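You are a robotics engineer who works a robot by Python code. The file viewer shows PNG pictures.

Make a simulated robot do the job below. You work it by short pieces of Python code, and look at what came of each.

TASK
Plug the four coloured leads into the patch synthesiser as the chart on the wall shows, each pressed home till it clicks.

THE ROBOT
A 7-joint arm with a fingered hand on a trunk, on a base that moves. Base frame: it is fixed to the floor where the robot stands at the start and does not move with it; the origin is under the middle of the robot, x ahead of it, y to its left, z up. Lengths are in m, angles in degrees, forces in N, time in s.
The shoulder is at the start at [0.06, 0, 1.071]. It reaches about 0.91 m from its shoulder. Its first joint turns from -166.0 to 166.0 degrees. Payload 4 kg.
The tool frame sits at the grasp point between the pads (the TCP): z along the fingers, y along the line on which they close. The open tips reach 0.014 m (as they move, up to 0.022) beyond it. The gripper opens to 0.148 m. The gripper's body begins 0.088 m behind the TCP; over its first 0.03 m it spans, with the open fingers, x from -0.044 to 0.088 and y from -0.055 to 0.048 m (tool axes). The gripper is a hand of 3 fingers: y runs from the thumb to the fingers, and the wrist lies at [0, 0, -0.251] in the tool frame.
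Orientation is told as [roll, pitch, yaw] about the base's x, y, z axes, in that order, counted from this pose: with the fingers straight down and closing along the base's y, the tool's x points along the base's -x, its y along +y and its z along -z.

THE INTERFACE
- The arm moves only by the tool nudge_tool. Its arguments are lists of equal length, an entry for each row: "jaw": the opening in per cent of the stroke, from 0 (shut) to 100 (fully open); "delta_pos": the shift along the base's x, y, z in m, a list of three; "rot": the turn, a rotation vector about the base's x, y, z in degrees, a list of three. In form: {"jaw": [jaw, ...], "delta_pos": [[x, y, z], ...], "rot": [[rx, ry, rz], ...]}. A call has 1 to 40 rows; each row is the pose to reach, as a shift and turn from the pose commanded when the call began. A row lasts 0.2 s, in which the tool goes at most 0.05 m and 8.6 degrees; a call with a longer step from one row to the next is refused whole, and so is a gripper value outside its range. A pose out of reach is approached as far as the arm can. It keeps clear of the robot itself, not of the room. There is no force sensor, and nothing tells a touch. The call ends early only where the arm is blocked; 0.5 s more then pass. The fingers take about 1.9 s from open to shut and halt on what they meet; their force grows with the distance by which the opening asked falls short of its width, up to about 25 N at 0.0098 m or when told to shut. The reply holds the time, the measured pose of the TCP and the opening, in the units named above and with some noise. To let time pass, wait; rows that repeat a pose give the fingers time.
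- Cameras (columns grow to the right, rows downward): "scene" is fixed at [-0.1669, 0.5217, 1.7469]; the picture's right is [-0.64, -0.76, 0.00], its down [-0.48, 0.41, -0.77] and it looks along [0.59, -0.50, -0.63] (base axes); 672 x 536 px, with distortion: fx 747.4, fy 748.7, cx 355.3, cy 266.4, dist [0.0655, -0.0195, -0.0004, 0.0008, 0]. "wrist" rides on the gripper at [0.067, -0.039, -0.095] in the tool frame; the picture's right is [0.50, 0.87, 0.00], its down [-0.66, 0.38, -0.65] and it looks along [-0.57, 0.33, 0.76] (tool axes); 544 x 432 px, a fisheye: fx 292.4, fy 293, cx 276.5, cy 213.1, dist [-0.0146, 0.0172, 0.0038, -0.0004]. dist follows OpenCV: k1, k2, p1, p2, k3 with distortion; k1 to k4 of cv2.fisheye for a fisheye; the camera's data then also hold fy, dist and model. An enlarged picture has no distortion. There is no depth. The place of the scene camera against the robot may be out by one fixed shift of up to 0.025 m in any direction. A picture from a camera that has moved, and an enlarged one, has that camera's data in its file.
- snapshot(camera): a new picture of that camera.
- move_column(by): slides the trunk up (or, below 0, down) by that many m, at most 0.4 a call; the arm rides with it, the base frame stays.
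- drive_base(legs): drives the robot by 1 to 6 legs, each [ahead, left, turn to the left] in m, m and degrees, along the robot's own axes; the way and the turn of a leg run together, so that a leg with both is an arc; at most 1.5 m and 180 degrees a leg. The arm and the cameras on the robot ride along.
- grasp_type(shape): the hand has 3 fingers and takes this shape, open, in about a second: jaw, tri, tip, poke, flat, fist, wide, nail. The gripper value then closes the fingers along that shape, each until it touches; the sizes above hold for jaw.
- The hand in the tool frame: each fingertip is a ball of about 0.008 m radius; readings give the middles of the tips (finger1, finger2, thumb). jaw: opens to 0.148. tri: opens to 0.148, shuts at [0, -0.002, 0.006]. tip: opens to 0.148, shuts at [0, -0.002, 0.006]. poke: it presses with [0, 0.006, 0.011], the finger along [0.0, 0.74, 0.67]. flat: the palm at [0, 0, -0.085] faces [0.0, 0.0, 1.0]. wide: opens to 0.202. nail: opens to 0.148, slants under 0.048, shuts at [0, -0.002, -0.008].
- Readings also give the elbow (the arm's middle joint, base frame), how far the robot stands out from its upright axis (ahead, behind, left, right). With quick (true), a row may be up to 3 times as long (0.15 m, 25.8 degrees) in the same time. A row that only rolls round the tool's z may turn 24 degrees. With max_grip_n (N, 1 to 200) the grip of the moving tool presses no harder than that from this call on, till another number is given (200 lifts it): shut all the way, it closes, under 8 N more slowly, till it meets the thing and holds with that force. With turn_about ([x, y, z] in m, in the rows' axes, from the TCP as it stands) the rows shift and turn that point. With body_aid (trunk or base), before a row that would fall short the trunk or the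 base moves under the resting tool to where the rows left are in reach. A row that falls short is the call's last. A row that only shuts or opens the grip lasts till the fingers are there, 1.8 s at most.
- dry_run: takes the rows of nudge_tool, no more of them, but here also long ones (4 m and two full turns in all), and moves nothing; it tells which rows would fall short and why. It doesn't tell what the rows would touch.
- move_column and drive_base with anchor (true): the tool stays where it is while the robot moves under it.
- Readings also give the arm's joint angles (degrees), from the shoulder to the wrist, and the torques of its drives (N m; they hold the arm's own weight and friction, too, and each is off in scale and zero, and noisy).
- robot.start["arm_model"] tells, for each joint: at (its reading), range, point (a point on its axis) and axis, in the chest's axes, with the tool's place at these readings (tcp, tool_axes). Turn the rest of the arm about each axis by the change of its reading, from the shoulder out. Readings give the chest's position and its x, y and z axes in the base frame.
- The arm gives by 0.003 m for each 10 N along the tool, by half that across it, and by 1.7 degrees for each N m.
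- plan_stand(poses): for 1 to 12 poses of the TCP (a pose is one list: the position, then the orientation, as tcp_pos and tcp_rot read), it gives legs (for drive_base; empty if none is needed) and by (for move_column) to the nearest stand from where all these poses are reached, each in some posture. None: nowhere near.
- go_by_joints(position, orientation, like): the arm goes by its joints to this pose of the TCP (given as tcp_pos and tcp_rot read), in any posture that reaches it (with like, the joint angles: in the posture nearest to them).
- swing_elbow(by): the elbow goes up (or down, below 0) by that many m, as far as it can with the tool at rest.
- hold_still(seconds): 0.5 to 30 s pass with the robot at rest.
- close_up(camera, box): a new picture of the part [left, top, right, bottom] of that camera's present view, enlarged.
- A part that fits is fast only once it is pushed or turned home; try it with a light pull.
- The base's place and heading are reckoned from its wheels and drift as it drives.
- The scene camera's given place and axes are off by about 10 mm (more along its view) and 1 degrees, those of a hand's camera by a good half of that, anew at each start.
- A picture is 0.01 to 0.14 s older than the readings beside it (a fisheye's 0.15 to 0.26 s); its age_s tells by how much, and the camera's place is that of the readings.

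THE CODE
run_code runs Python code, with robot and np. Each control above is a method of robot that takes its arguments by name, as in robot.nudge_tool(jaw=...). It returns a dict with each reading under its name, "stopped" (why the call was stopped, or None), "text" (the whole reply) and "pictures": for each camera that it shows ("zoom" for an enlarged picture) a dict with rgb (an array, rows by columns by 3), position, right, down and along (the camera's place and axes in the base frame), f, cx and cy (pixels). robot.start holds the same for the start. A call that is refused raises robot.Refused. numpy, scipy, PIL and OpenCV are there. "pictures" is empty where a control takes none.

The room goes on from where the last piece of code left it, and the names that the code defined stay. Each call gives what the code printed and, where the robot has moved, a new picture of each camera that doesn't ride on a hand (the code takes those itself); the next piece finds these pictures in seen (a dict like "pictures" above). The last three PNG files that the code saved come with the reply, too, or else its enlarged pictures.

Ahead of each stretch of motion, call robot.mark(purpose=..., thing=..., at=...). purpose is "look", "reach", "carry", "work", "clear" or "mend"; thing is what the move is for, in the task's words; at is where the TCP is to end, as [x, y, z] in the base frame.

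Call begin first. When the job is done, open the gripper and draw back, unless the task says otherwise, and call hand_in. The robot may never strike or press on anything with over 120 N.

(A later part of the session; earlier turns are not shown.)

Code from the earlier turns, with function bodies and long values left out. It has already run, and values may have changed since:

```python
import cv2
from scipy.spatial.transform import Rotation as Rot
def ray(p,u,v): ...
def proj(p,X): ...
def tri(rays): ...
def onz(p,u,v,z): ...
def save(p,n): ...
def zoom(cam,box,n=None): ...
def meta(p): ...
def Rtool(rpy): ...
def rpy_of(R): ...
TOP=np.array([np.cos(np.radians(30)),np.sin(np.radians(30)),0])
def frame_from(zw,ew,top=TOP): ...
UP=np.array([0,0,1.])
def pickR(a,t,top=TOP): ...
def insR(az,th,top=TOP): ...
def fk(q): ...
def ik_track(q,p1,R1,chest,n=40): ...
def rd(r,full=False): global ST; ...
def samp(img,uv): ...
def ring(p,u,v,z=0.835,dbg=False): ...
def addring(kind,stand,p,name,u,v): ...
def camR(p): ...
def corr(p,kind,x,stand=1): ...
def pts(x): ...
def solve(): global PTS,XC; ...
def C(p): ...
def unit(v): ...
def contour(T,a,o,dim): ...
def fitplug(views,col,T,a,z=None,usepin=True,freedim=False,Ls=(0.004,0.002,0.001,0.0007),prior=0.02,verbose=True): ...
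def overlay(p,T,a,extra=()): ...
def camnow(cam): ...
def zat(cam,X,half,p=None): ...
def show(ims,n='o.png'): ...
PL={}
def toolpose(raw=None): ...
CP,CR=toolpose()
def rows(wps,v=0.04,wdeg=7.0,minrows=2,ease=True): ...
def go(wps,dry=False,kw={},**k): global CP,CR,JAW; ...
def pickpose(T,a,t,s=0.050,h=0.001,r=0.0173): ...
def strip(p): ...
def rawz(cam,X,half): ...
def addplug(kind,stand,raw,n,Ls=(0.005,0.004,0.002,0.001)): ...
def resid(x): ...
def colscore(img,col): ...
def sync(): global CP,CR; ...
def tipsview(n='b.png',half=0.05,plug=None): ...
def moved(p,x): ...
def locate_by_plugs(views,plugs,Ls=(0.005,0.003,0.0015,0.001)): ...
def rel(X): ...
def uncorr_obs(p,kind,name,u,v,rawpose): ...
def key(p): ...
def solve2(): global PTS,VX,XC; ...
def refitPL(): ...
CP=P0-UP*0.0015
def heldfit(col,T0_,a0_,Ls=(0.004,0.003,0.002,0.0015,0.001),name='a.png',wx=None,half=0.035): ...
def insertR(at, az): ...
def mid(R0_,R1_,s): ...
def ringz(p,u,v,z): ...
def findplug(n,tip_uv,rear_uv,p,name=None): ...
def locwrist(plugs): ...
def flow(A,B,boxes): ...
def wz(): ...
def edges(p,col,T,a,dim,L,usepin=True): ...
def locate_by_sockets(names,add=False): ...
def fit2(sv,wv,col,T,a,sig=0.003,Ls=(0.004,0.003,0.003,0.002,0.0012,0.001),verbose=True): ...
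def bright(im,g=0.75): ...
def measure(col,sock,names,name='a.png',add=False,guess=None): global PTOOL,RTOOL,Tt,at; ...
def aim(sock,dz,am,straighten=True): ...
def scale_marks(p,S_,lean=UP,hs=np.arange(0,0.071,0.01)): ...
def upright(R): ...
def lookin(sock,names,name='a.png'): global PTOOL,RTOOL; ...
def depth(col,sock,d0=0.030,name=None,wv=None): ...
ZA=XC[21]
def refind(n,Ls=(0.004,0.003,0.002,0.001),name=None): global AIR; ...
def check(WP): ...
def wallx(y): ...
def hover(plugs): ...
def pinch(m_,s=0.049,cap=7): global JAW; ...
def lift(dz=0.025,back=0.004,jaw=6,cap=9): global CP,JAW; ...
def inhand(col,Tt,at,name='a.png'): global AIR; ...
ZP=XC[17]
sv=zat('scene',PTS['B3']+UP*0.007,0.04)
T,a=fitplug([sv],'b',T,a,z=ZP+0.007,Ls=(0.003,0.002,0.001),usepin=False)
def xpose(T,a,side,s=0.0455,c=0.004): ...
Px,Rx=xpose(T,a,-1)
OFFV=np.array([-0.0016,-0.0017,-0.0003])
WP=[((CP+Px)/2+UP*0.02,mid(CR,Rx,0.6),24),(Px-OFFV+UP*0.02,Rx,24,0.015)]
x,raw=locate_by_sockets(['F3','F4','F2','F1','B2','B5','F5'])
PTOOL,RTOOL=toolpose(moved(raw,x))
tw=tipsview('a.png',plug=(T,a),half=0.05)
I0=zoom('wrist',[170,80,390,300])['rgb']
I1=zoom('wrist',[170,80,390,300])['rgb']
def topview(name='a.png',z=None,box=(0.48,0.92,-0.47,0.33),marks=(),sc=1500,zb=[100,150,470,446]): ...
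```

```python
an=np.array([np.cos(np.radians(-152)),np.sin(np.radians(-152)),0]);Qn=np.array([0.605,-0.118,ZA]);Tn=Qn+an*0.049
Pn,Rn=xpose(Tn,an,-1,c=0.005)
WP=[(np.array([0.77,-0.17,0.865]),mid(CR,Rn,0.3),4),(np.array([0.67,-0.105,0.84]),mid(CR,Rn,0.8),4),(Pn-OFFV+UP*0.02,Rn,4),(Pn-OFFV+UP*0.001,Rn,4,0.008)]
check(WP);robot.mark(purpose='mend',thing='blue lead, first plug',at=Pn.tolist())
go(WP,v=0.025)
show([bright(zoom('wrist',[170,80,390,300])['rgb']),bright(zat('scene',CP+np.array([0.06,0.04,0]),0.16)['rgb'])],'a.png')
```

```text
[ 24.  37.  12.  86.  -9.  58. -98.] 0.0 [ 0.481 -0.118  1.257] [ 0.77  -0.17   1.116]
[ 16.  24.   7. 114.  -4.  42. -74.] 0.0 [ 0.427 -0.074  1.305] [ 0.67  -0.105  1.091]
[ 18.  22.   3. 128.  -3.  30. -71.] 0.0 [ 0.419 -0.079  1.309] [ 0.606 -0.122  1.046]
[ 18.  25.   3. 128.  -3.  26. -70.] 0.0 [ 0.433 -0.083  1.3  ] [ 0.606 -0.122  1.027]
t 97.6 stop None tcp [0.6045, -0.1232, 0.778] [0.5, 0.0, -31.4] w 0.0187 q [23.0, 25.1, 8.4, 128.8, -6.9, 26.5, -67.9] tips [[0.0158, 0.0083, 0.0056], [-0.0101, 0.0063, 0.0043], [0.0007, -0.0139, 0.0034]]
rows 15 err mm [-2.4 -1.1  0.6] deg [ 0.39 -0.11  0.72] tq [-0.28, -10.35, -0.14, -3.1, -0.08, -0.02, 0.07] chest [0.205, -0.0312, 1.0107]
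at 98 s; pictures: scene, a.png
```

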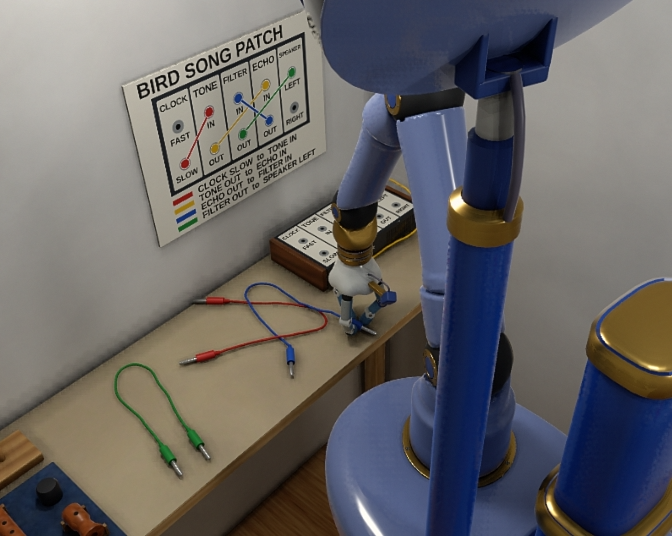

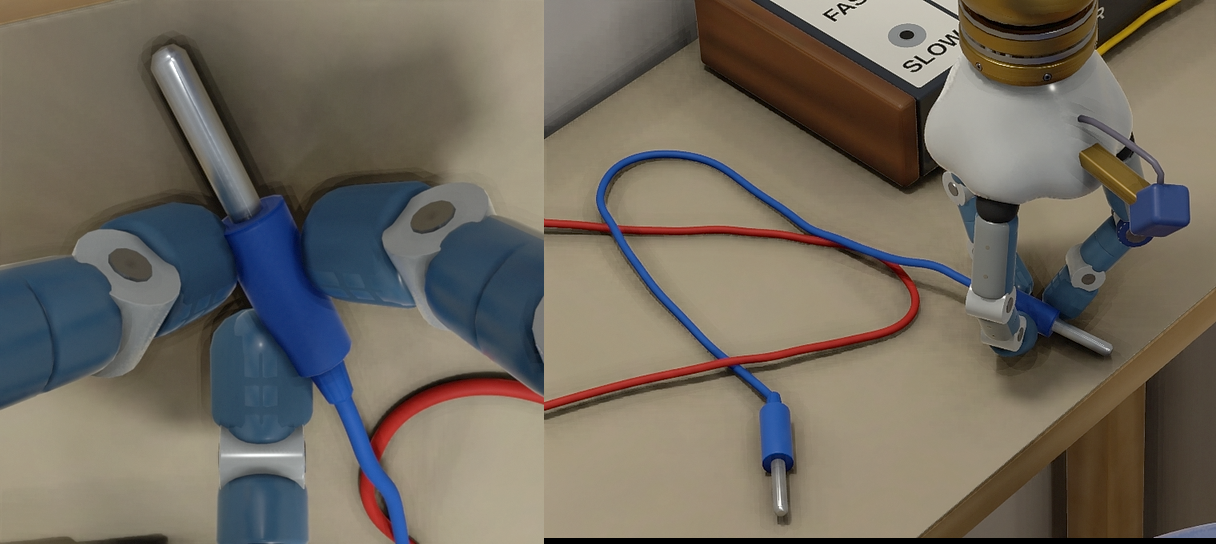

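```python
def inhand(col,Tt,at,name='a.png',box=[190,70,380,270],Ls=(0.004,0.003,0.003,0.002,0.0012,0.001)):
    pt,Rt=toolpose();T_,a_=pt+Rt@Tt,Rt@at
    sv=zat('scene',T_-a_*0.025,0.035);wv=C(zoom('wrist',box))
    T_,a_,sh=fit2(sv,wv,col,T_,a_,sig=0.002,Ls=Ls)
    show([bright(overlay(wv,T_-sh,a_)),bright(overlay(sv,T_,a_))],name)
    Tt=Rt.T@(T_-sh-pt);at=Rt.T@a_;up=unit(np.array([0,0,-1.])+at*at[2]);lat=np.cross(up,at)
    print('tool',Tt,at,'theta',np.degrees(np.arccos(at[2])).round(1),'ring crossing',(Tt+at*(0.005-Tt[2])/at[2]).round(4))
    an_=[]
    for f_ in np.array(ST['fingertips']):
        X=f_-Tt;an_.append(np.degrees(np.arctan2(X@up,X@lat))%360);print('  s %.4f lat %.4f h %.4f D %.4f ang %.0f'%(-X@at,X@lat,X@up,np.linalg.norm(np.cross(X,at)),an_[-1]))
    an_=np.sort(an_);print('  widest gap deg',np.diff(np.r_[an_,an_[0]+360]).max().round(0))
    return Tt,at
pt,Rt=toolpose()
sv=zat('scene',pt,0.04);wv=C(zoom('wrist',[170,80,390,300]))
s2=zat('scene',CP+np.array([0.06,0.04,0]),0.16)
X1,e1=tri([ray(wv,169,61),ray(s2,1105-544,347)]);X2,e2=tri([ray(wv,332,382),ray(s2,1008-544,293)]);print(X1,e1,X2,e2)
a_=unit(X1-X2);AIR=False
Tt,at=inhand('b',Rt.T@(X1+a_*0.003-pt),Rt.T@a_)
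```

```text
[ 0.5641 -0.1354  0.7652] [np.float64(0.0006691354317049719), np.float64(0.0006691354317050335)] [ 0.6064 -0.1105  0.7896] [np.float64(0.0035610058876417395), np.float64(0.0035610058876418453)]
b T [ 0.5604 -0.1349  0.7658] a [-0.904  -0.3881 -0.1794] shift [-0.4  1.6 -0.9] n [[6, 5, 27, 11], [9, 11, 28, 11]] med 0.42
tool [ 0.0297 -0.0334  0.01  ] [ 0.5708 -0.8022  0.1751] theta 79.9 ring crossing [ 0.0132 -0.0103  0.005 ]
  s 0.0421 lat -0.0128 h -0.0030 D 0.0132 ang 193
  s 0.0555 lat 0.0094 h -0.0040 D 0.0103 ang 337
  s 0.0333 lat 0.0123 h 0.0008 D 0.0124 ang 4
  widest gap deg 189.0
at 98 s; pictures: a.png
```

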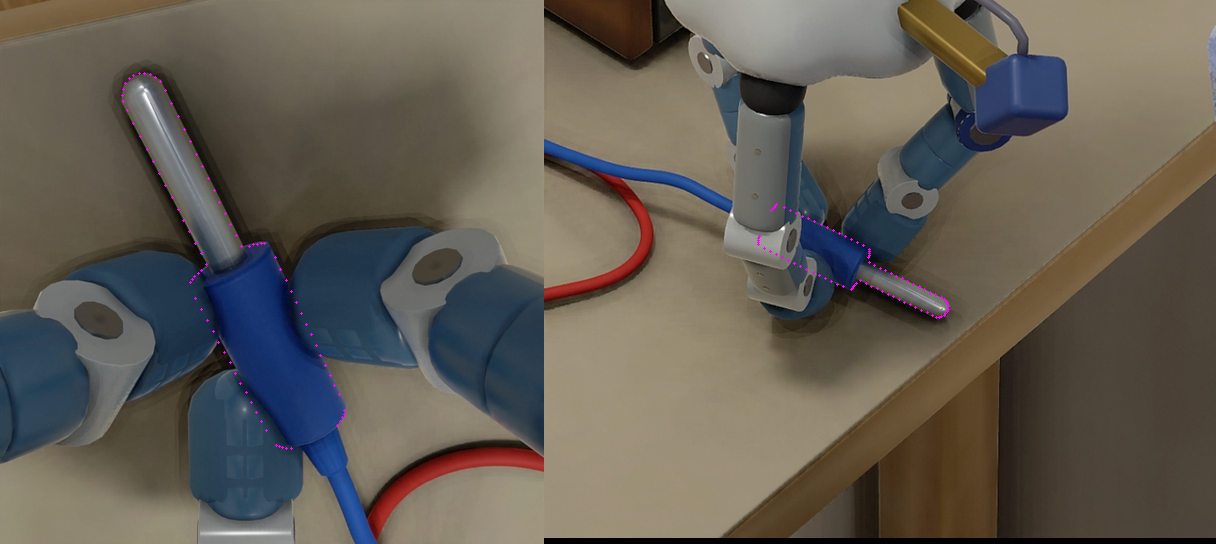

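```python
robot.mark(purpose='carry',thing='blue lead, first plug to FILTER IN',at=(PTS['B3']+UP*0.06).tolist())
go([(CP+np.array([0.012,0.006,0.05]),CR,4)],v=0.015);I0=zoom('wrist',[170,80,390,300])['rgb']
r=rd(robot.nudge_tool(jaw=[4]*4,delta_pos=[[0,0,0]]*4,rot=[[0,0,0]]*4,max_grip_n=13));I1=zoom('wrist',[170,80,390,300])['rgb']
show([bright(I0),bright(I1),bright(zat('scene',CP,0.05)['rgb'])],'a.png')
```

```text
t 99.1 stop None tcp [0.6162, -0.1187, 0.8255] [0.5, 0.0, -31.4] w 0.0194 q [23.3, 19.0, 10.2, 125.5, -4.9, 35.7, -68.4] tips [[0.0158, 0.0083, 0.0056], [-0.0108, 0.0065, 0.0042], [0.0003, -0.0134, 0.0044]]
rows 5 err mm [-1.2 -1.8 -0.1] deg [ 0.44 -0.18  0.67] tq [0.13, -10.7, 0.38, -4.1, 0.08, 0.02, 0.07] chest [0.2051, -0.0313, 1.0107]
t 100.2 stop None tcp [0.6158, -0.1183, 0.8256] [0.5, 0.0, -31.4] w 0.0185 q [23.2, 19.0, 10.2, 125.6, -4.9, 35.7, -68.3] tips [[0.0158, 0.0083, 0.0056], [-0.0062, 0.0029, 0.0024], [0.0002, -0.0125, 0.0028]]
at 100 s; pictures: scene, a.png
```

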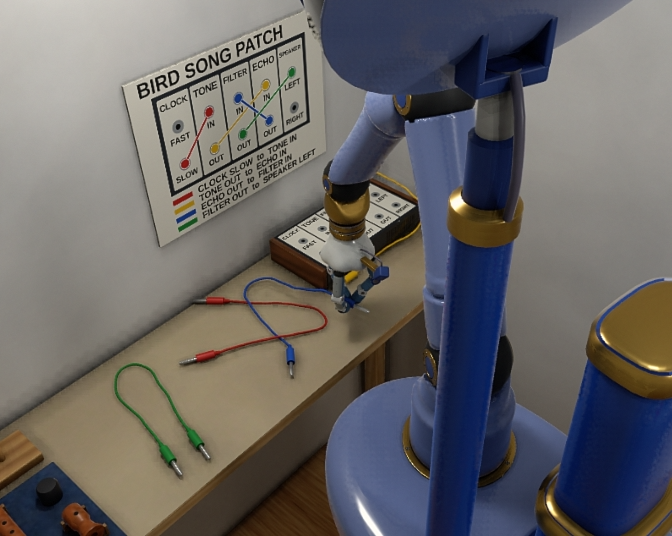

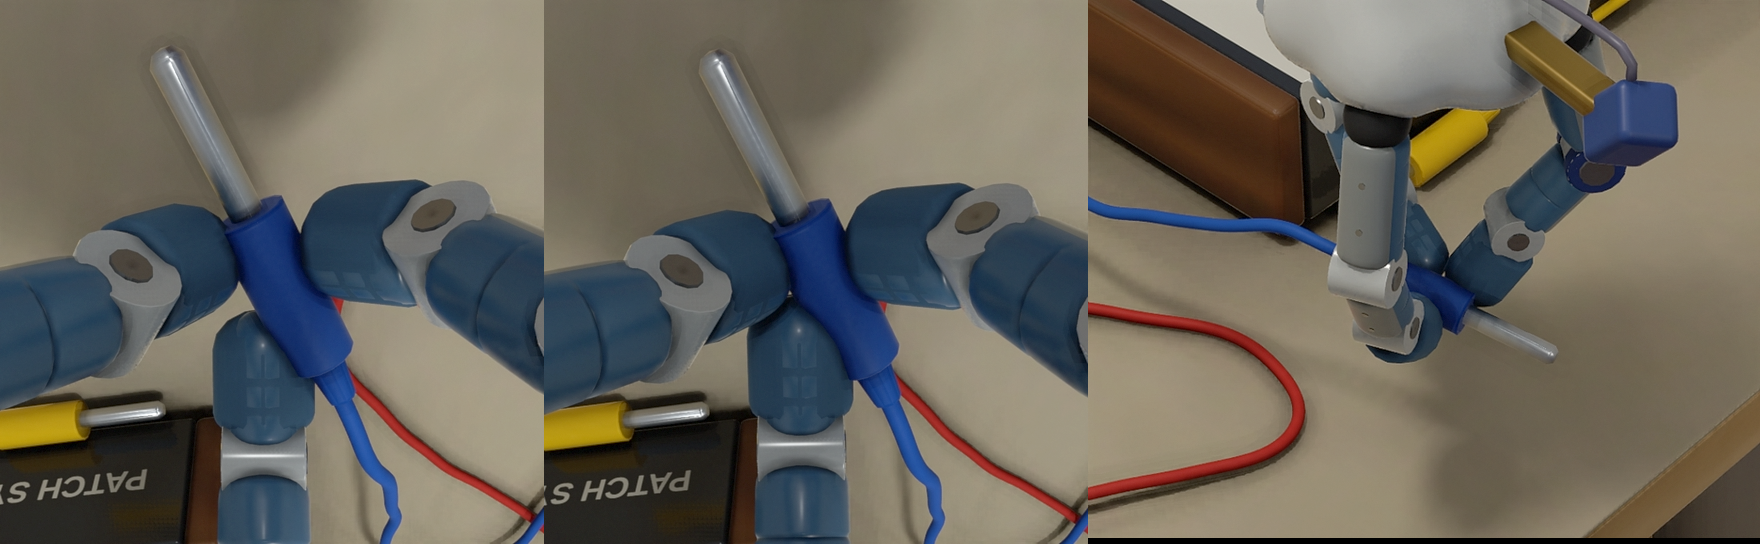

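```python
AIR=True
Tt,at=inhand('b',Tt+np.array([0,0.001,0.004]),unit(at+np.array([0,0,0.08])),Ls=(0.005,0.004,0.003,0.003,0.002,0.0012,0.001))
```

```text
b T [ 0.5744 -0.1299  0.8128] a [-0.8902 -0.398  -0.2215] shift [-0.9  0.6 -0.6] n [[2, 5, 26, 11], [6, 11, 28, 11]] med 0.29
tool [ 0.0283 -0.0323  0.0125] [ 0.5532 -0.8046  0.2158] theta 77.5 ring crossing [ 0.009  -0.0042  0.005 ]
  s 0.0411 lat -0.0127 h -0.0020 D 0.0128 ang 189
  s 0.0496 lat 0.0085 h -0.0006 D 0.0085 ang 356
  s 0.0336 lat 0.0120 h 0.0025 D 0.0122 ang 12
  widest gap deg 177.0
at 100 s; pictures: a.png
```

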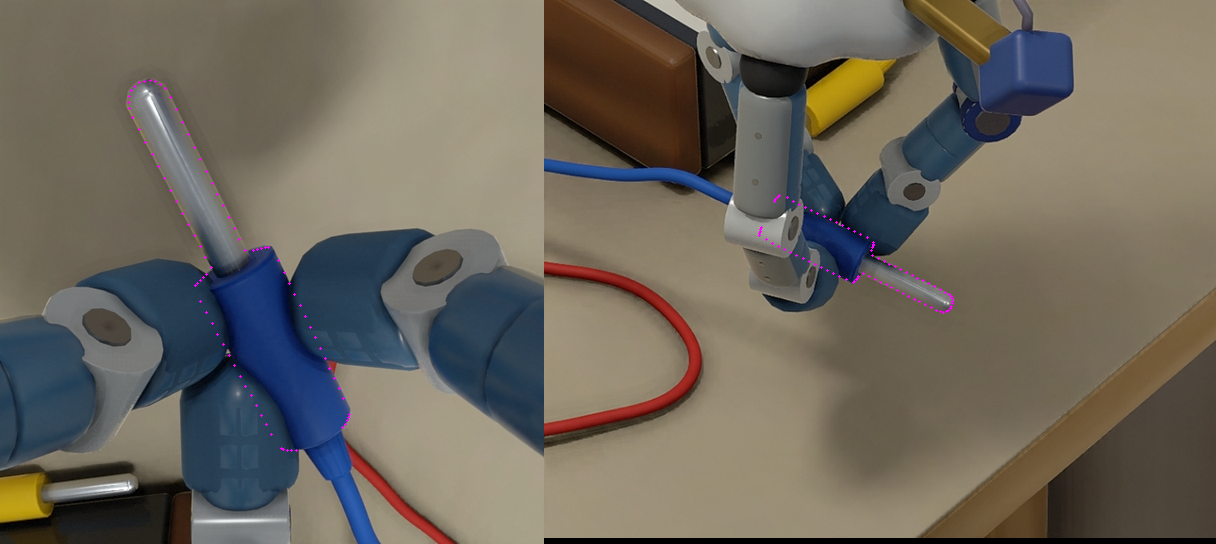

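```python
robot.mark(purpose='mend',thing='blue lead, first plug',at=Pn.tolist())
go([(Pn-OFFV+np.array([0.004,0.002,0.001]),Rn,4)],v=0.014)
r=rd(robot.nudge_tool(jaw=[21],delta_pos=[[0,0,0]],rot=[[0,0,0]]));JAW=21
Pq,Rq=pickpose(Tn+np.array([0.004,0.002,0]),an,57,s=0.051,h=0,r=0.0157)
WP=[(CP+UP*0.028,CR,21,0.015),(Pq+UP*0.035,Rq,18)]
check(WP);go(WP)
topview('a.png',box=(0.5,0.9,-0.3,0.2))
```

```text
t 101.6 stop None tcp [0.6087, -0.1206, 0.7762] [0.5, 0.0, -31.4] w 0.0175 q [22.7, 25.5, 8.6, 128.2, -7.1, 26.7, -67.4] tips [[0.0158, 0.0083, 0.0056], [-0.0072, 0.0038, 0.0033], [-0.0001, -0.0112, 0.0033]]
rows 5 err mm [-2.6 -0.7 -0.7] deg [ 0.47 -0.16  0.75] tq [-0.09, -11.75, -0.19, -3.37, -0.05, -0.01, 0.05] chest [0.205, -0.0312, 1.0107]
t 103.1 stop None tcp [0.6086, -0.1206, 0.7766] [0.5, 0.0, -31.4] w 0.0317 q [22.7, 25.4, 8.6, 128.2, -7.1, 26.7, -67.4] tips [[0.0205, 0.012, 0.0064], [-0.0198, 0.0119, 0.0059], [-0.0007, -0.0222, 0.0052]]
[ 22.  21.   8. 127.  -6.  32. -67.] 0.0 [ 0.412 -0.084  1.311] [ 0.61  -0.12   1.055]
[   8.   56.   15.   85.  -30.   98. -129.] 0.0 [ 0.562 -0.065  1.169] [ 0.797 -0.016  0.949]
t 107.1 stop None tcp [0.6113, -0.1148, 0.8146] [38.5, 46.2, 75.1] w 0.0263 q [12.0, 57.0, 20.2, 85.1, -32.9, 99.2, -126.9] tips [[0.0185, 0.0112, 0.0057], [-0.0183, 0.0106, 0.0057], [-0.0004, -0.0216, 0.0059]]
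rows 17 err mm [-0.1 -1.   1.4] deg [ 0.67  0.48 -0.08] tq [0.68, -16.36, 1.21, -4.18, -0.13, 0.85, 0.04] chest [0.2051, -0.0311, 1.0107]
at 107 s; pictures: scene, a.png
```

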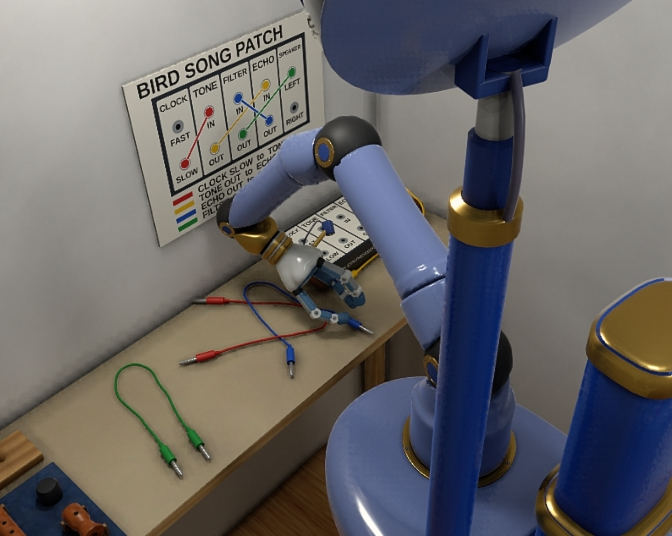

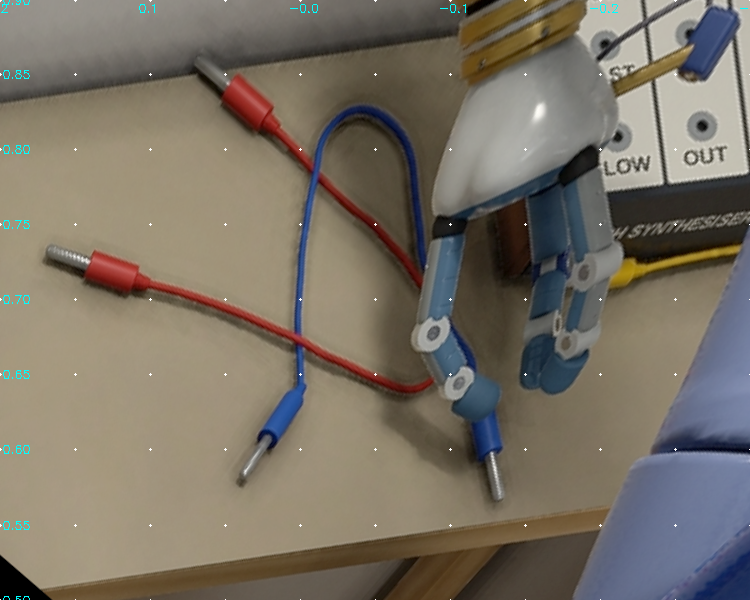

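```python
AIR=False
T=np.array([0.5635,-0.131,ZA]);a=unit([-0.975,-0.21,0])
sv=zat('scene',T-a*0.03,0.04);wv=C(zoom('wrist',[120,30,380,290]))
T,a=fitplug([sv],'b',T,a,z=ZA,Ls=(0.004,0.003,0.002,0.001));PL['b1']=(T,a);n_=np.cross(UP,a);print(np.degrees(np.arctan2(a[1],a[0])))
show([overlay(wv,T,a),overlay(sv,T,a)],'b.png')
az=np.degrees(np.arctan2(a[1],a[0]));azh=max(az,min(-156,az+10));ah=np.array([np.cos(np.radians(azh)),np.sin(np.radians(azh)),0])
Pp,Rp=pickpose(T-a*0.051+ah*0.051,ah,57,s=0.051,h=0.0,r=0.0157);Pp=Pp-np.array([-0.001,-0.001,0.0015])
robot.mark(purpose='reach',thing='blue lead, first plug',at=Pp.tolist())
go([(Pp+UP*0.008,Rp,18)],v=0.012)
m_=hover([('b',PL['b1'])])
```

```text
b T [ 0.5644 -0.1297  0.768 ] a [-0.9774 -0.2112  0.    ] n [[24, 10, 26, 11]] medres 1.08 
-167.8086788376826
t 108.0 stop None tcp [0.6151, -0.1177, 0.7852] [38.4, 46.3, 69.8] w 0.0263 q [12.8, 62.1, 18.9, 80.2, -30.9, 99.0, -125.0] tips [[0.0185, 0.0112, 0.0057], [-0.0183, 0.0106, 0.0057], [-0.0004, -0.0216, 0.0059]]
rows 3 err mm [ 0.3 -0.6  0.3] deg [0.32 0.48 0.32] tq [0.21, -17.55, 1.54, -3.56, -0.18, 0.82, 0.08] chest [0.2051, -0.0311, 1.0107]
shift mm [-2.25 -8.99  0.5 ] deg [-0.14  1.27 -4.76] med 0.7 [39]
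true-cmd [-0.0001 -0.0032  0.0025] 
 [[-0.0361  0.004   0.0338]
 [-0.0508 -0.0163  0.0069]
 [-0.0544  0.0203  0.0064]]
tipsW [[0.6009, -0.1242, 0.7998], [0.61, -0.1008, 0.7729], [0.6243, -0.1348, 0.772]]
[array([-0.0369,  0.0024,  0.0318]), array([-0.0507, -0.0186,  0.0049]), array([-0.0575,  0.0176,  0.004 ])]
at 108 s; pictures: scene, b.png, a.png
```

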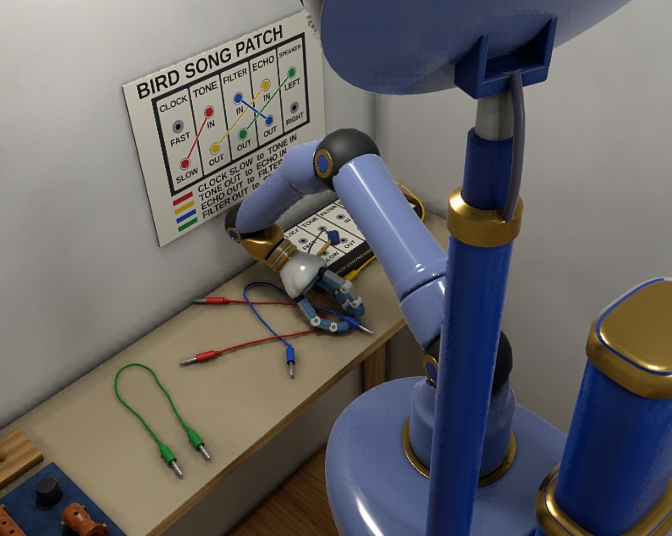

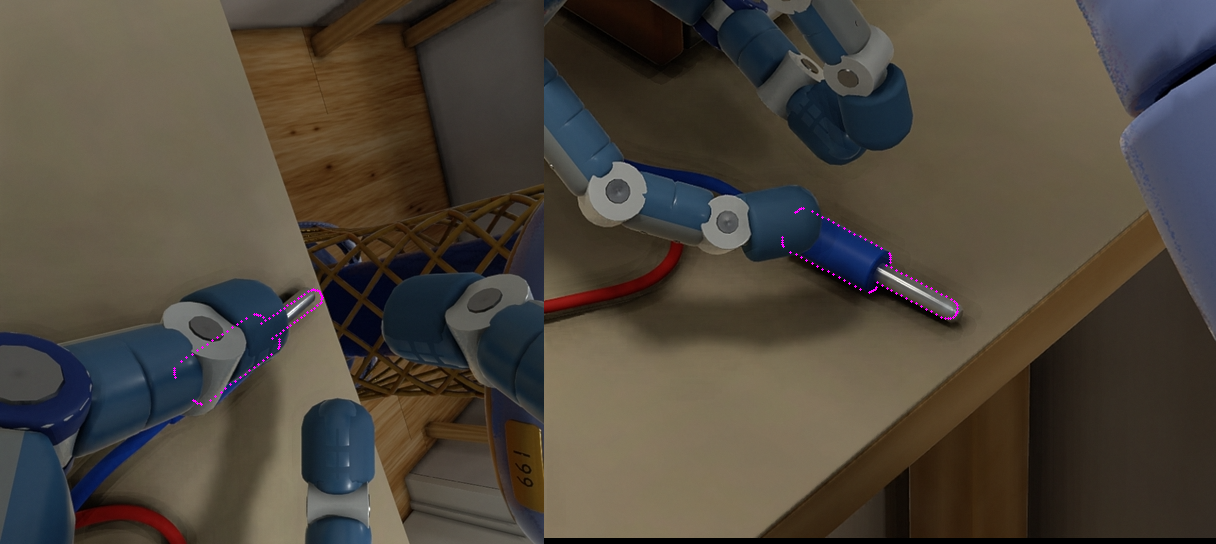

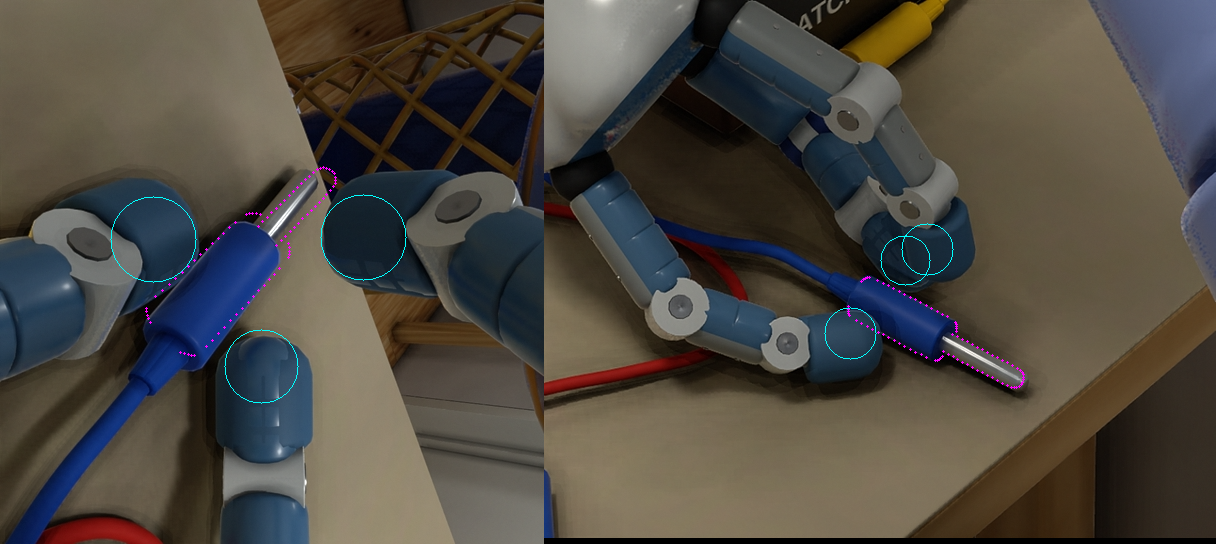

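```python
def hover(col):
    global T,a,n_,AIR
    AIR=False;pt,Rt=toolpose()
    sv=zat('scene',T-a*0.03,0.035);wv=C(zoom('wrist',[190,90,370,270]))
    T_,a_,sh=fit2(sv,wv,col,T,a,sig=0.002)
    show([bright(overlay(wv,T_-sh,a_)),bright(overlay(sv,T_,a_))],'a.png')
    ah=unit([a_[0],a_[1],0]);nh=np.cross(UP,ah);Q=T_-a_*0.05-sh;tp=[]
    for f_ in np.array([[0.0184,0.0106,0.006],[-0.0184,0.0106,0.006],[0,-0.0213,0.006]]):
        X=pt+Rt@f_-Q;tp.append([X@ah-0.05,X@nh,X[2]])
    tp=np.array(tp);print(tp);a=ah;n_=nh;return tp[1:].mean(0)
m_=hover('b')
```

```text
b T [ 0.5657 -0.1323  0.7642] a [-0.9607 -0.2652 -0.0825] shift [-2.3 -1.6 -0.3] n [[20, 18, 26, 11], [21, 20, 22, 11]] med 0.38
[[-0.0337  0.003   0.0308]
 [-0.0485 -0.0176  0.0041]
 [-0.053   0.0189  0.0038]]
at 108 s; pictures: a.png
```

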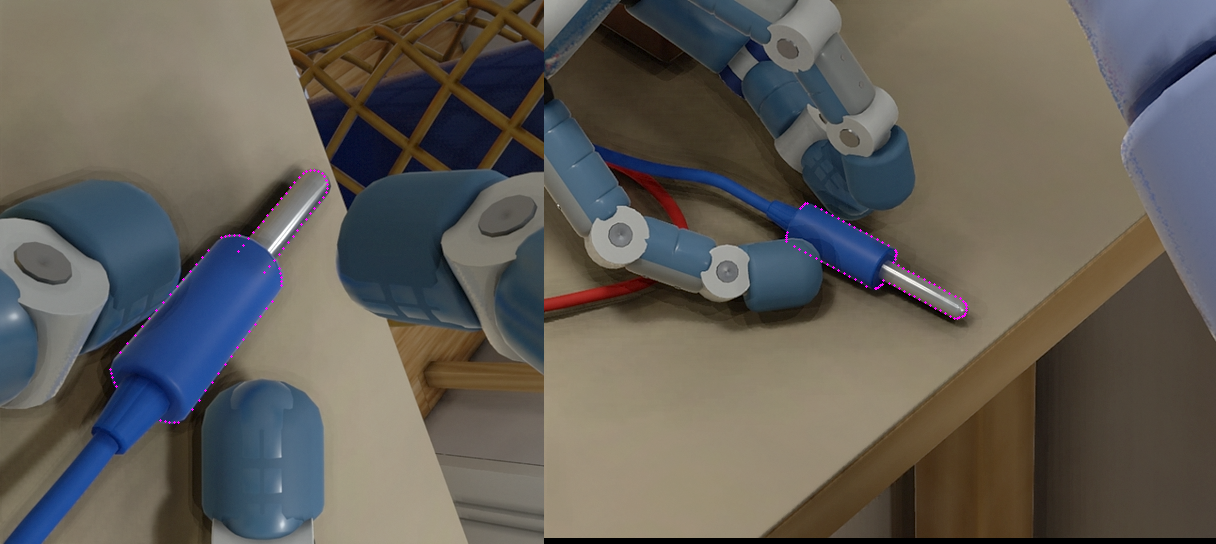

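```python
def pinch(m_,s=0.051,cap=7,jaw=8):
    global JAW
    go([(CP-UP*(m_[2]+0.001)-n_*m_[1]-a*(m_[0]+s),CR,18)],v=0.004)
    r=rd(robot.nudge_tool(jaw=[12,jaw,jaw,jaw],delta_pos=[[0,0,0]]*4,rot=[[0,0,0]]*4,max_grip_n=cap));JAW=jaw
def inhand(col,Tt,at,name='a.png'):
    pt,Rt=toolpose();T_,a_=pt+Rt@Tt,Rt@at
    sv=zat('scene',T_-a_*0.025,0.035);wv=C(zoom('wrist',[200,90,370,260]))
    T_,a_,sh=fit2(sv,wv,col,T_,a_,sig=0.002)
    show([bright(overlay(wv,T_-sh,a_)),bright(overlay(sv,T_,a_))],name)
    Tt=Rt.T@(T_-sh-pt);at=Rt.T@a_;up=unit(TOP-at*(TOP@at));lat=np.cross(up,at)
    print('tool',Tt,at,'theta',np.degrees(np.arccos(at[2])).round(1))
    for f_ in np.array(ST['fingertips']):
        X=f_-Tt;print('  s %.4f lat %.4f h %.4f D %.4f'%(-X@at,X@lat,X@up,np.linalg.norm(np.cross(X,at))))
    return Tt,at
m_[2]+=0.0013
pinch(m_)
robot.mark(purpose='carry',thing='blue lead, first plug to FILTER IN',at=(PTS['B3']+UP*0.06).tolist())
go([(CP+UP*0.025-a*0.004,CR,JAW)],v=0.008);AIR=True
Tt,at=inhand('b',np.array([0.015,0.010,0.048]),unit([0.45,0.27,0.85]))
```

```text
t 108.8 stop None tcp [0.6146, -0.1191, 0.7803] [38.2, 46.6, 69.6] w 0.0258 q [12.6, 62.7, 18.8, 79.8, -31.1, 98.8, -124.7] tips [[0.0185, 0.0112, 0.0057], [-0.0183, 0.0106, 0.0057], [-0.0004, -0.02, 0.0053]]
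rows 2 err mm [-0.1 -1.2  1.6] deg [0.1  0.41 0.31] tq [-1.17, -14.28, 2.43, -3.19, 0.81, -0.87, -0.04] chest [0.2048, -0.0313, 1.0109]
t 110.0 stop None tcp [0.6151, -0.117, 0.7787] [38.3, 46.3, 69.8] w 0.0201 q [12.7, 62.8, 18.9, 79.9, -31.0, 98.6, -124.8] tips [[0.0113, 0.0074, 0.0039], [-0.0132, 0.0079, 0.0049], [-0.0001, -0.016, 0.0047]]
t 111.2 stop None tcp [0.6176, -0.1166, 0.8035] [38.3, 46.3, 69.7] w 0.0199 q [12.8, 60.1, 19.3, 80.1, -30.4, 100.8, -125.6] tips [[0.0113, 0.0074, 0.0039], [-0.0122, 0.0081, 0.0043], [-0.0001, -0.016, 0.0047]]
rows 4 err mm [-0.7 -0.9  0.7] deg [0.41 0.37 0.52] tq [0.11, -16.88, 1.45, -3.93, -0.09, 0.96, 0.1] chest [0.2051, -0.0312, 1.0107]
b T [ 0.5685 -0.1325  0.7885] a [-0.945  -0.2998 -0.1311] shift [-1.3 -1.   0.4] n [[11, 13, 28, 11], [7, 11, 12, 5]] med 0.42
tool [0.0098 0.0119 0.0516] [0.324  0.2875 0.9013] theta 25.7
  s 0.0438 lat 0.0001 h 0.0194 D 0.0194
  s 0.0509 lat -0.0122 h 0.0007 D 0.0122
  s 0.0535 lat 0.0146 h 0.0002 D 0.0146
at 111 s; pictures: scene, a.png
```

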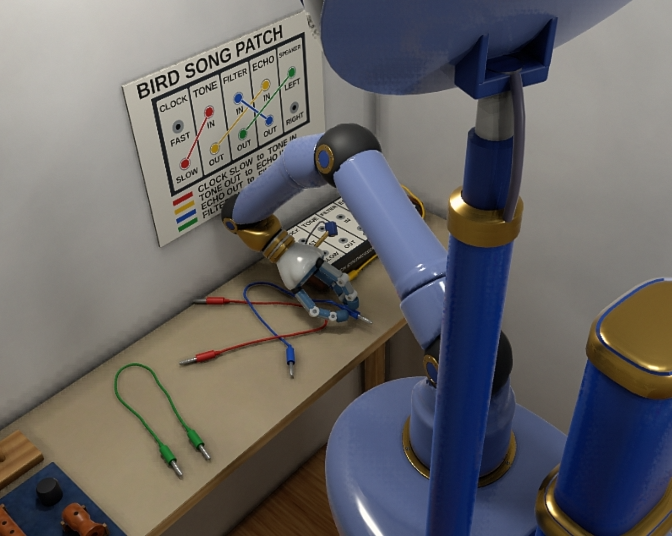

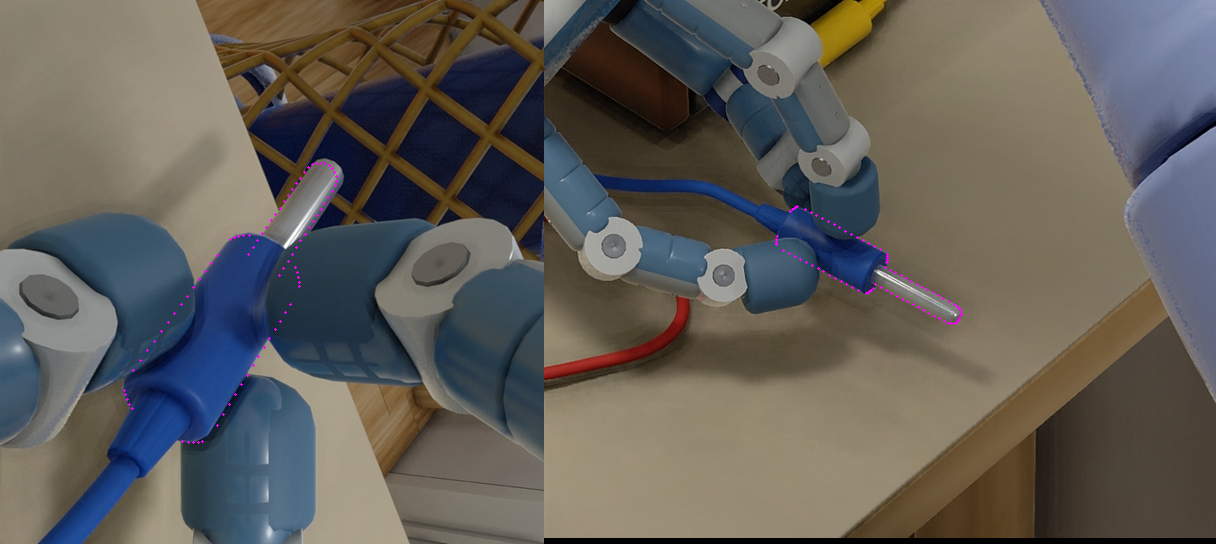

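```python
def pivot(Tt,at,deg,s=0.051):
    Q=Tt-at*s;ax=unit(np.cross(at,TOP));a2=Rot.from_rotvec(ax*np.radians(deg)).apply(at);return Q+a2*s,a2
Tt,at=pivot(Tt,at,5)
OFFI=np.array([-0.0015,-0.002,0.0007])
Ri=insertR(at,3);Pi=PTS['B3']+UP*0.012-Ri@Tt-OFFI;Rs_=CR.copy()
WP=[(np.array([0.645,-0.125,0.865]),mid(Rs_,Ri,0.3),JAW),(np.array([0.75,-0.2,0.893]),mid(Rs_,Ri,0.78),JAW),(Pi,Ri,JAW)]
check(WP);go(WP,v=0.026,wdeg=6.5)
Tm,am=measure('b','B3',['B3','F3','F2','F4','B2','F1'])
```

```text
[  17.   37.   17.   94.  -24.   80. -129.] 0.0 [ 0.49  -0.088  1.257] [ 0.762 -0.07   1.079]
[  39.   27.   24.  100.  -14.   43. -144.] 0.0 [ 0.418 -0.134  1.295] [ 0.698 -0.189  1.138]
[  57.   40.   39.   95.  -15.   26. -151.] 0.0 [ 0.412 -0.218  1.252] [ 0.692 -0.279  1.096]
t 114.8 stop None tcp [0.8167, -0.2729, 0.8812] [-20.4, -22.9, 47.0] w 0.0167 q [56.3, 39.1, 36.7, 94.6, -12.0, 26.8, -154.8] tips [[0.01, 0.0065, 0.0035], [-0.0113, 0.0081, 0.0047], [0.0004, -0.0155, 0.0056]]
rows 15 err mm [-0.9 -0.4  2.1] deg [0.03 0.27 0.47] tq [0.26, -14.86, 3.26, -5.8, 0.17, -0.59, 0.07] chest [0.205, -0.0313, 1.0107]
sockets [('B3', 0.9), ('F3', 1.0)] shift [-0.2 -0.8 -1.1] [-0.09  0.06 -0.02] res mm 0.01
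b T [ 0.8199 -0.2763  0.8285] a [-0.1201 -0.1032 -0.9874] shift [ 0.   0.1 -0.1] n [[6, 10, 23, 5], [6, 10, 22, 10]] med 0.4
tip-socket mm [-6.2  -5.05 12.23] lean deg [-6.9 -5.9] tool [0.021  0.0131 0.0462] [0.5287 0.3113 0.7897] theta 37.8 true-cmd [-1.2 -1.4  0.9]
at 115 s; pictures: scene, a.png
```

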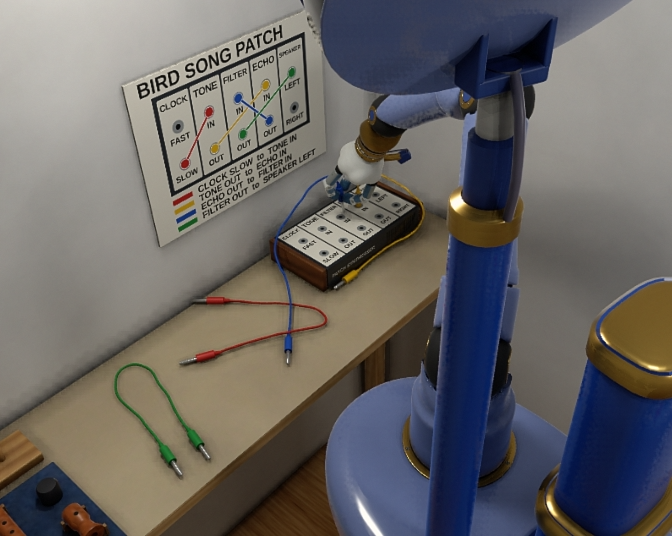

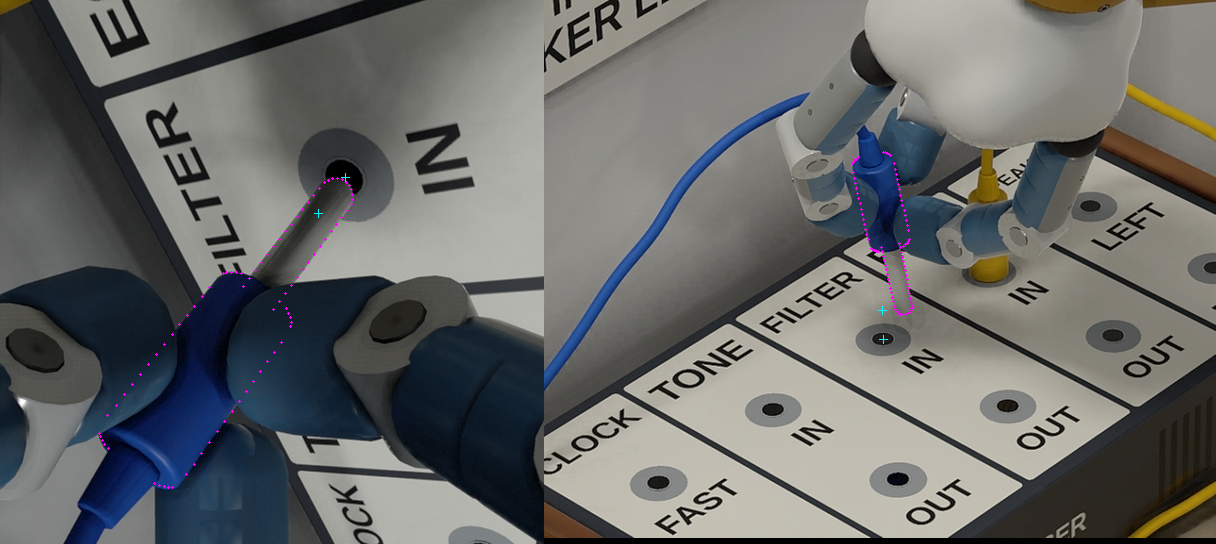

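```python
P_,R_=aim('B3',0.0025,am)
robot.mark(purpose='work',thing='blue lead, first plug into FILTER IN',at=(P_-UP*0.018).tolist())
go([(P_,R_,JAW)],v=0.006)
Tm,am=measure('b','B3',['B3','F3','F2','F4','B2','F1'])
```

```text
t 115.8 stop None tcp [0.8161, -0.2733, 0.8723] [-21.8, -32.2, 47.7] w 0.0175 q [68.8, 45.8, 49.4, 98.4, -15.3, 20.4, -156.3] tips [[0.0099, 0.0066, 0.0029], [-0.0133, 0.0087, 0.0059], [0.0004, -0.0155, 0.0056]]
rows 2 err mm [-1.5 -1.4  1.5] deg [-0.12  0.11  0.51] tq [0.89, -13.79, 4.67, -5.05, 0.21, -0.61, -0.03] chest [0.205, -0.0312, 1.0102]
sockets [('B3', 0.89), ('F3', 1.0)] shift [-0.1 -0.3 -0. ] [-0.02  0.02 -0.04] res mm 0.01
b T [ 0.8259 -0.2712  0.819 ] a [-0.0135 -0.0038 -0.9999] shift [ 0.1  0.2 -0. ] n [[5, 6, 19, 11], [7, 10, 22, 11]] med 0.27
tip-socket mm [-0.15  0.09  2.79] lean deg [-0.8 -0.2] tool [0.0209 0.0136 0.0466] [0.5399 0.3176 0.7795] theta 38.8 true-cmd [-1.6 -1.7  1.5]
at 116 s; pictures: scene, a.png
```

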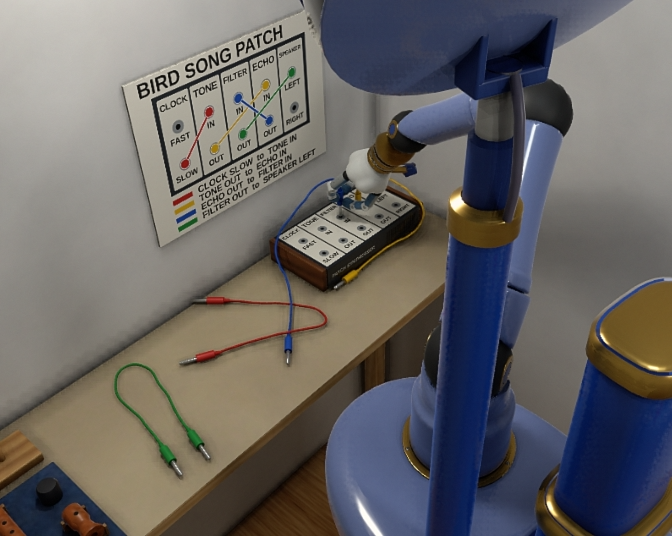

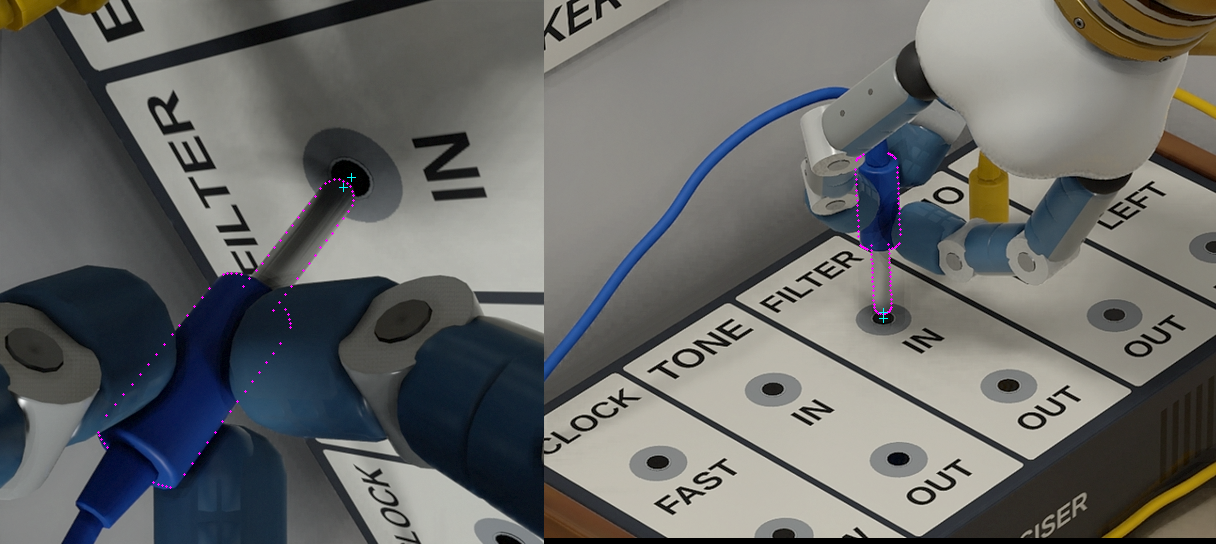

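```python
def insert(sock,d=0.022):
    P_,R_=aim(sock,0.001,am,straighten=False)
    go([(P_,R_,JAW,0.003),(P_-UP*0.006,R_,JAW,0.004),(P_-UP*(d+0.001),R_,JAW,0.006)],ease=False)
insert('B3')
lookin('B3',['B3','F3','F2','F4','B2','F1'])
```

```text
t 117.2 stop None tcp [0.818, -0.2727, 0.846] [-21.7, -32.1, 47.8] w 0.0176 q [68.4, 49.0, 48.9, 98.9, -19.7, 17.8, -154.0] tips [[0.0099, 0.006, 0.0034], [-0.0127, 0.0066, 0.0053], [0.0004, -0.0155, 0.0056]]
rows 5 err mm [-0.1 -2.2  0.3] deg [-0.14  0.08  0.48] tq [0.25, -14.29, 4.19, -3.98, 0.08, -0.37, 0.03] chest [0.2065, -0.0298, 1.0106]
sockets [('B3', 0.61), ('F3', 1.0), ('F4', 0.74), ('B2', 1.0)] shift [-0.4  1.3  1.3] [ 0.05 -0.12  0.11] res mm 0.06
tool-socket [-0.0077 -0.0017  0.0304] true-cmd [-0.0006 -0.0007  0.0019]
at 117 s; pictures: scene, a.png
```

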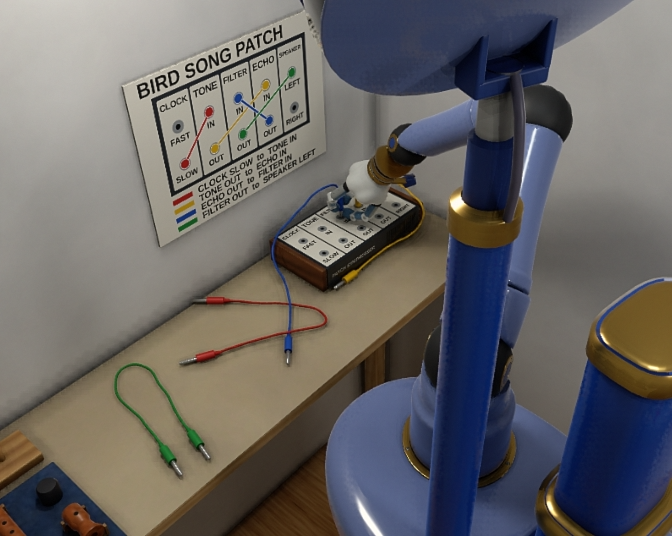

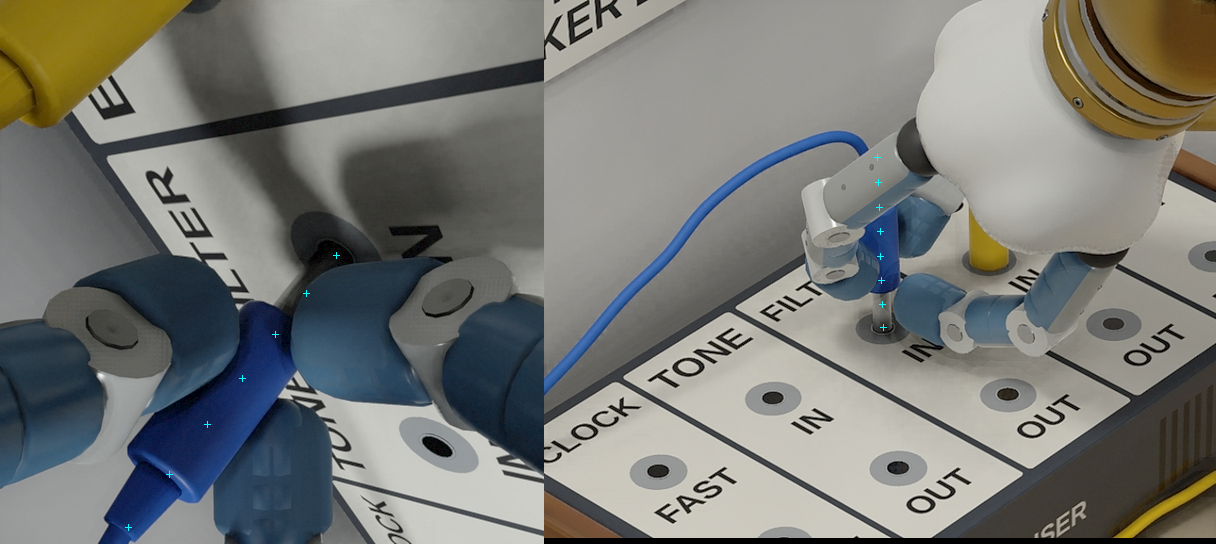

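```python
def to_upright(sock,names,yaw=0,off=np.array([-0.0018,-0.0016,-0.0004])):
    global JAW
    Rv=Rot.from_euler('z',yaw,degrees=True).as_matrix()@upright(CR)
    Pv=PTS[sock]+UP*0.0665-off
    r=rd(robot.nudge_tool(jaw=[20],delta_pos=[[0,0,0]],rot=[[0,0,0]]));JAW=20
    go([((CP+Pv)/2+UP*0.002,mid(CR,Rv,0.5),20),(Pv,Rv,20)],v=0.012)
    lookin(sock,names)
to_upright('B3',['B3','F3','F2','F4','B2','F1','B5','F5'])
```

```text
t 118.7 stop None tcp [0.8172, -0.2734, 0.846] [-21.6, -32.1, 47.7] w 0.0283 q [68.3, 49.0, 48.8, 98.9, -19.8, 17.7, -153.9] tips [[0.0194, 0.0104, 0.0065], [-0.0199, 0.0111, 0.0066], [-0.0003, -0.0228, 0.0061]]
t 120.6 stop None tcp [0.826, -0.2701, 0.8839] [0.2, -0.2, 41.4] w 0.0281 q [36.8, 55.7, 32.0, 53.0, -26.5, 77.3, -142.6] tips [[0.0204, 0.0105, 0.0061], [-0.0199, 0.0111, 0.0066], [-0.0003, -0.0228, 0.0061]]
rows 7 err mm [-0.3 -1.8  0.9] deg [0.2  0.04 0.47] tq [0.32, -18.84, 2.33, -5.57, -0.09, -0.11, 0.05] chest [0.2064, -0.0298, 1.0106]
sockets [('B3', 0.79), ('F3', 1.0), ('B2', 0.74)] shift [-0.5  1.4 -0.6] [0.03 0.03 0.12] res mm 0.03
tool-socket [0.0008 0.0013 0.0672] true-cmd [-0.001  -0.0003  0.0003]
at 121 s; pictures: scene, a.png
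```

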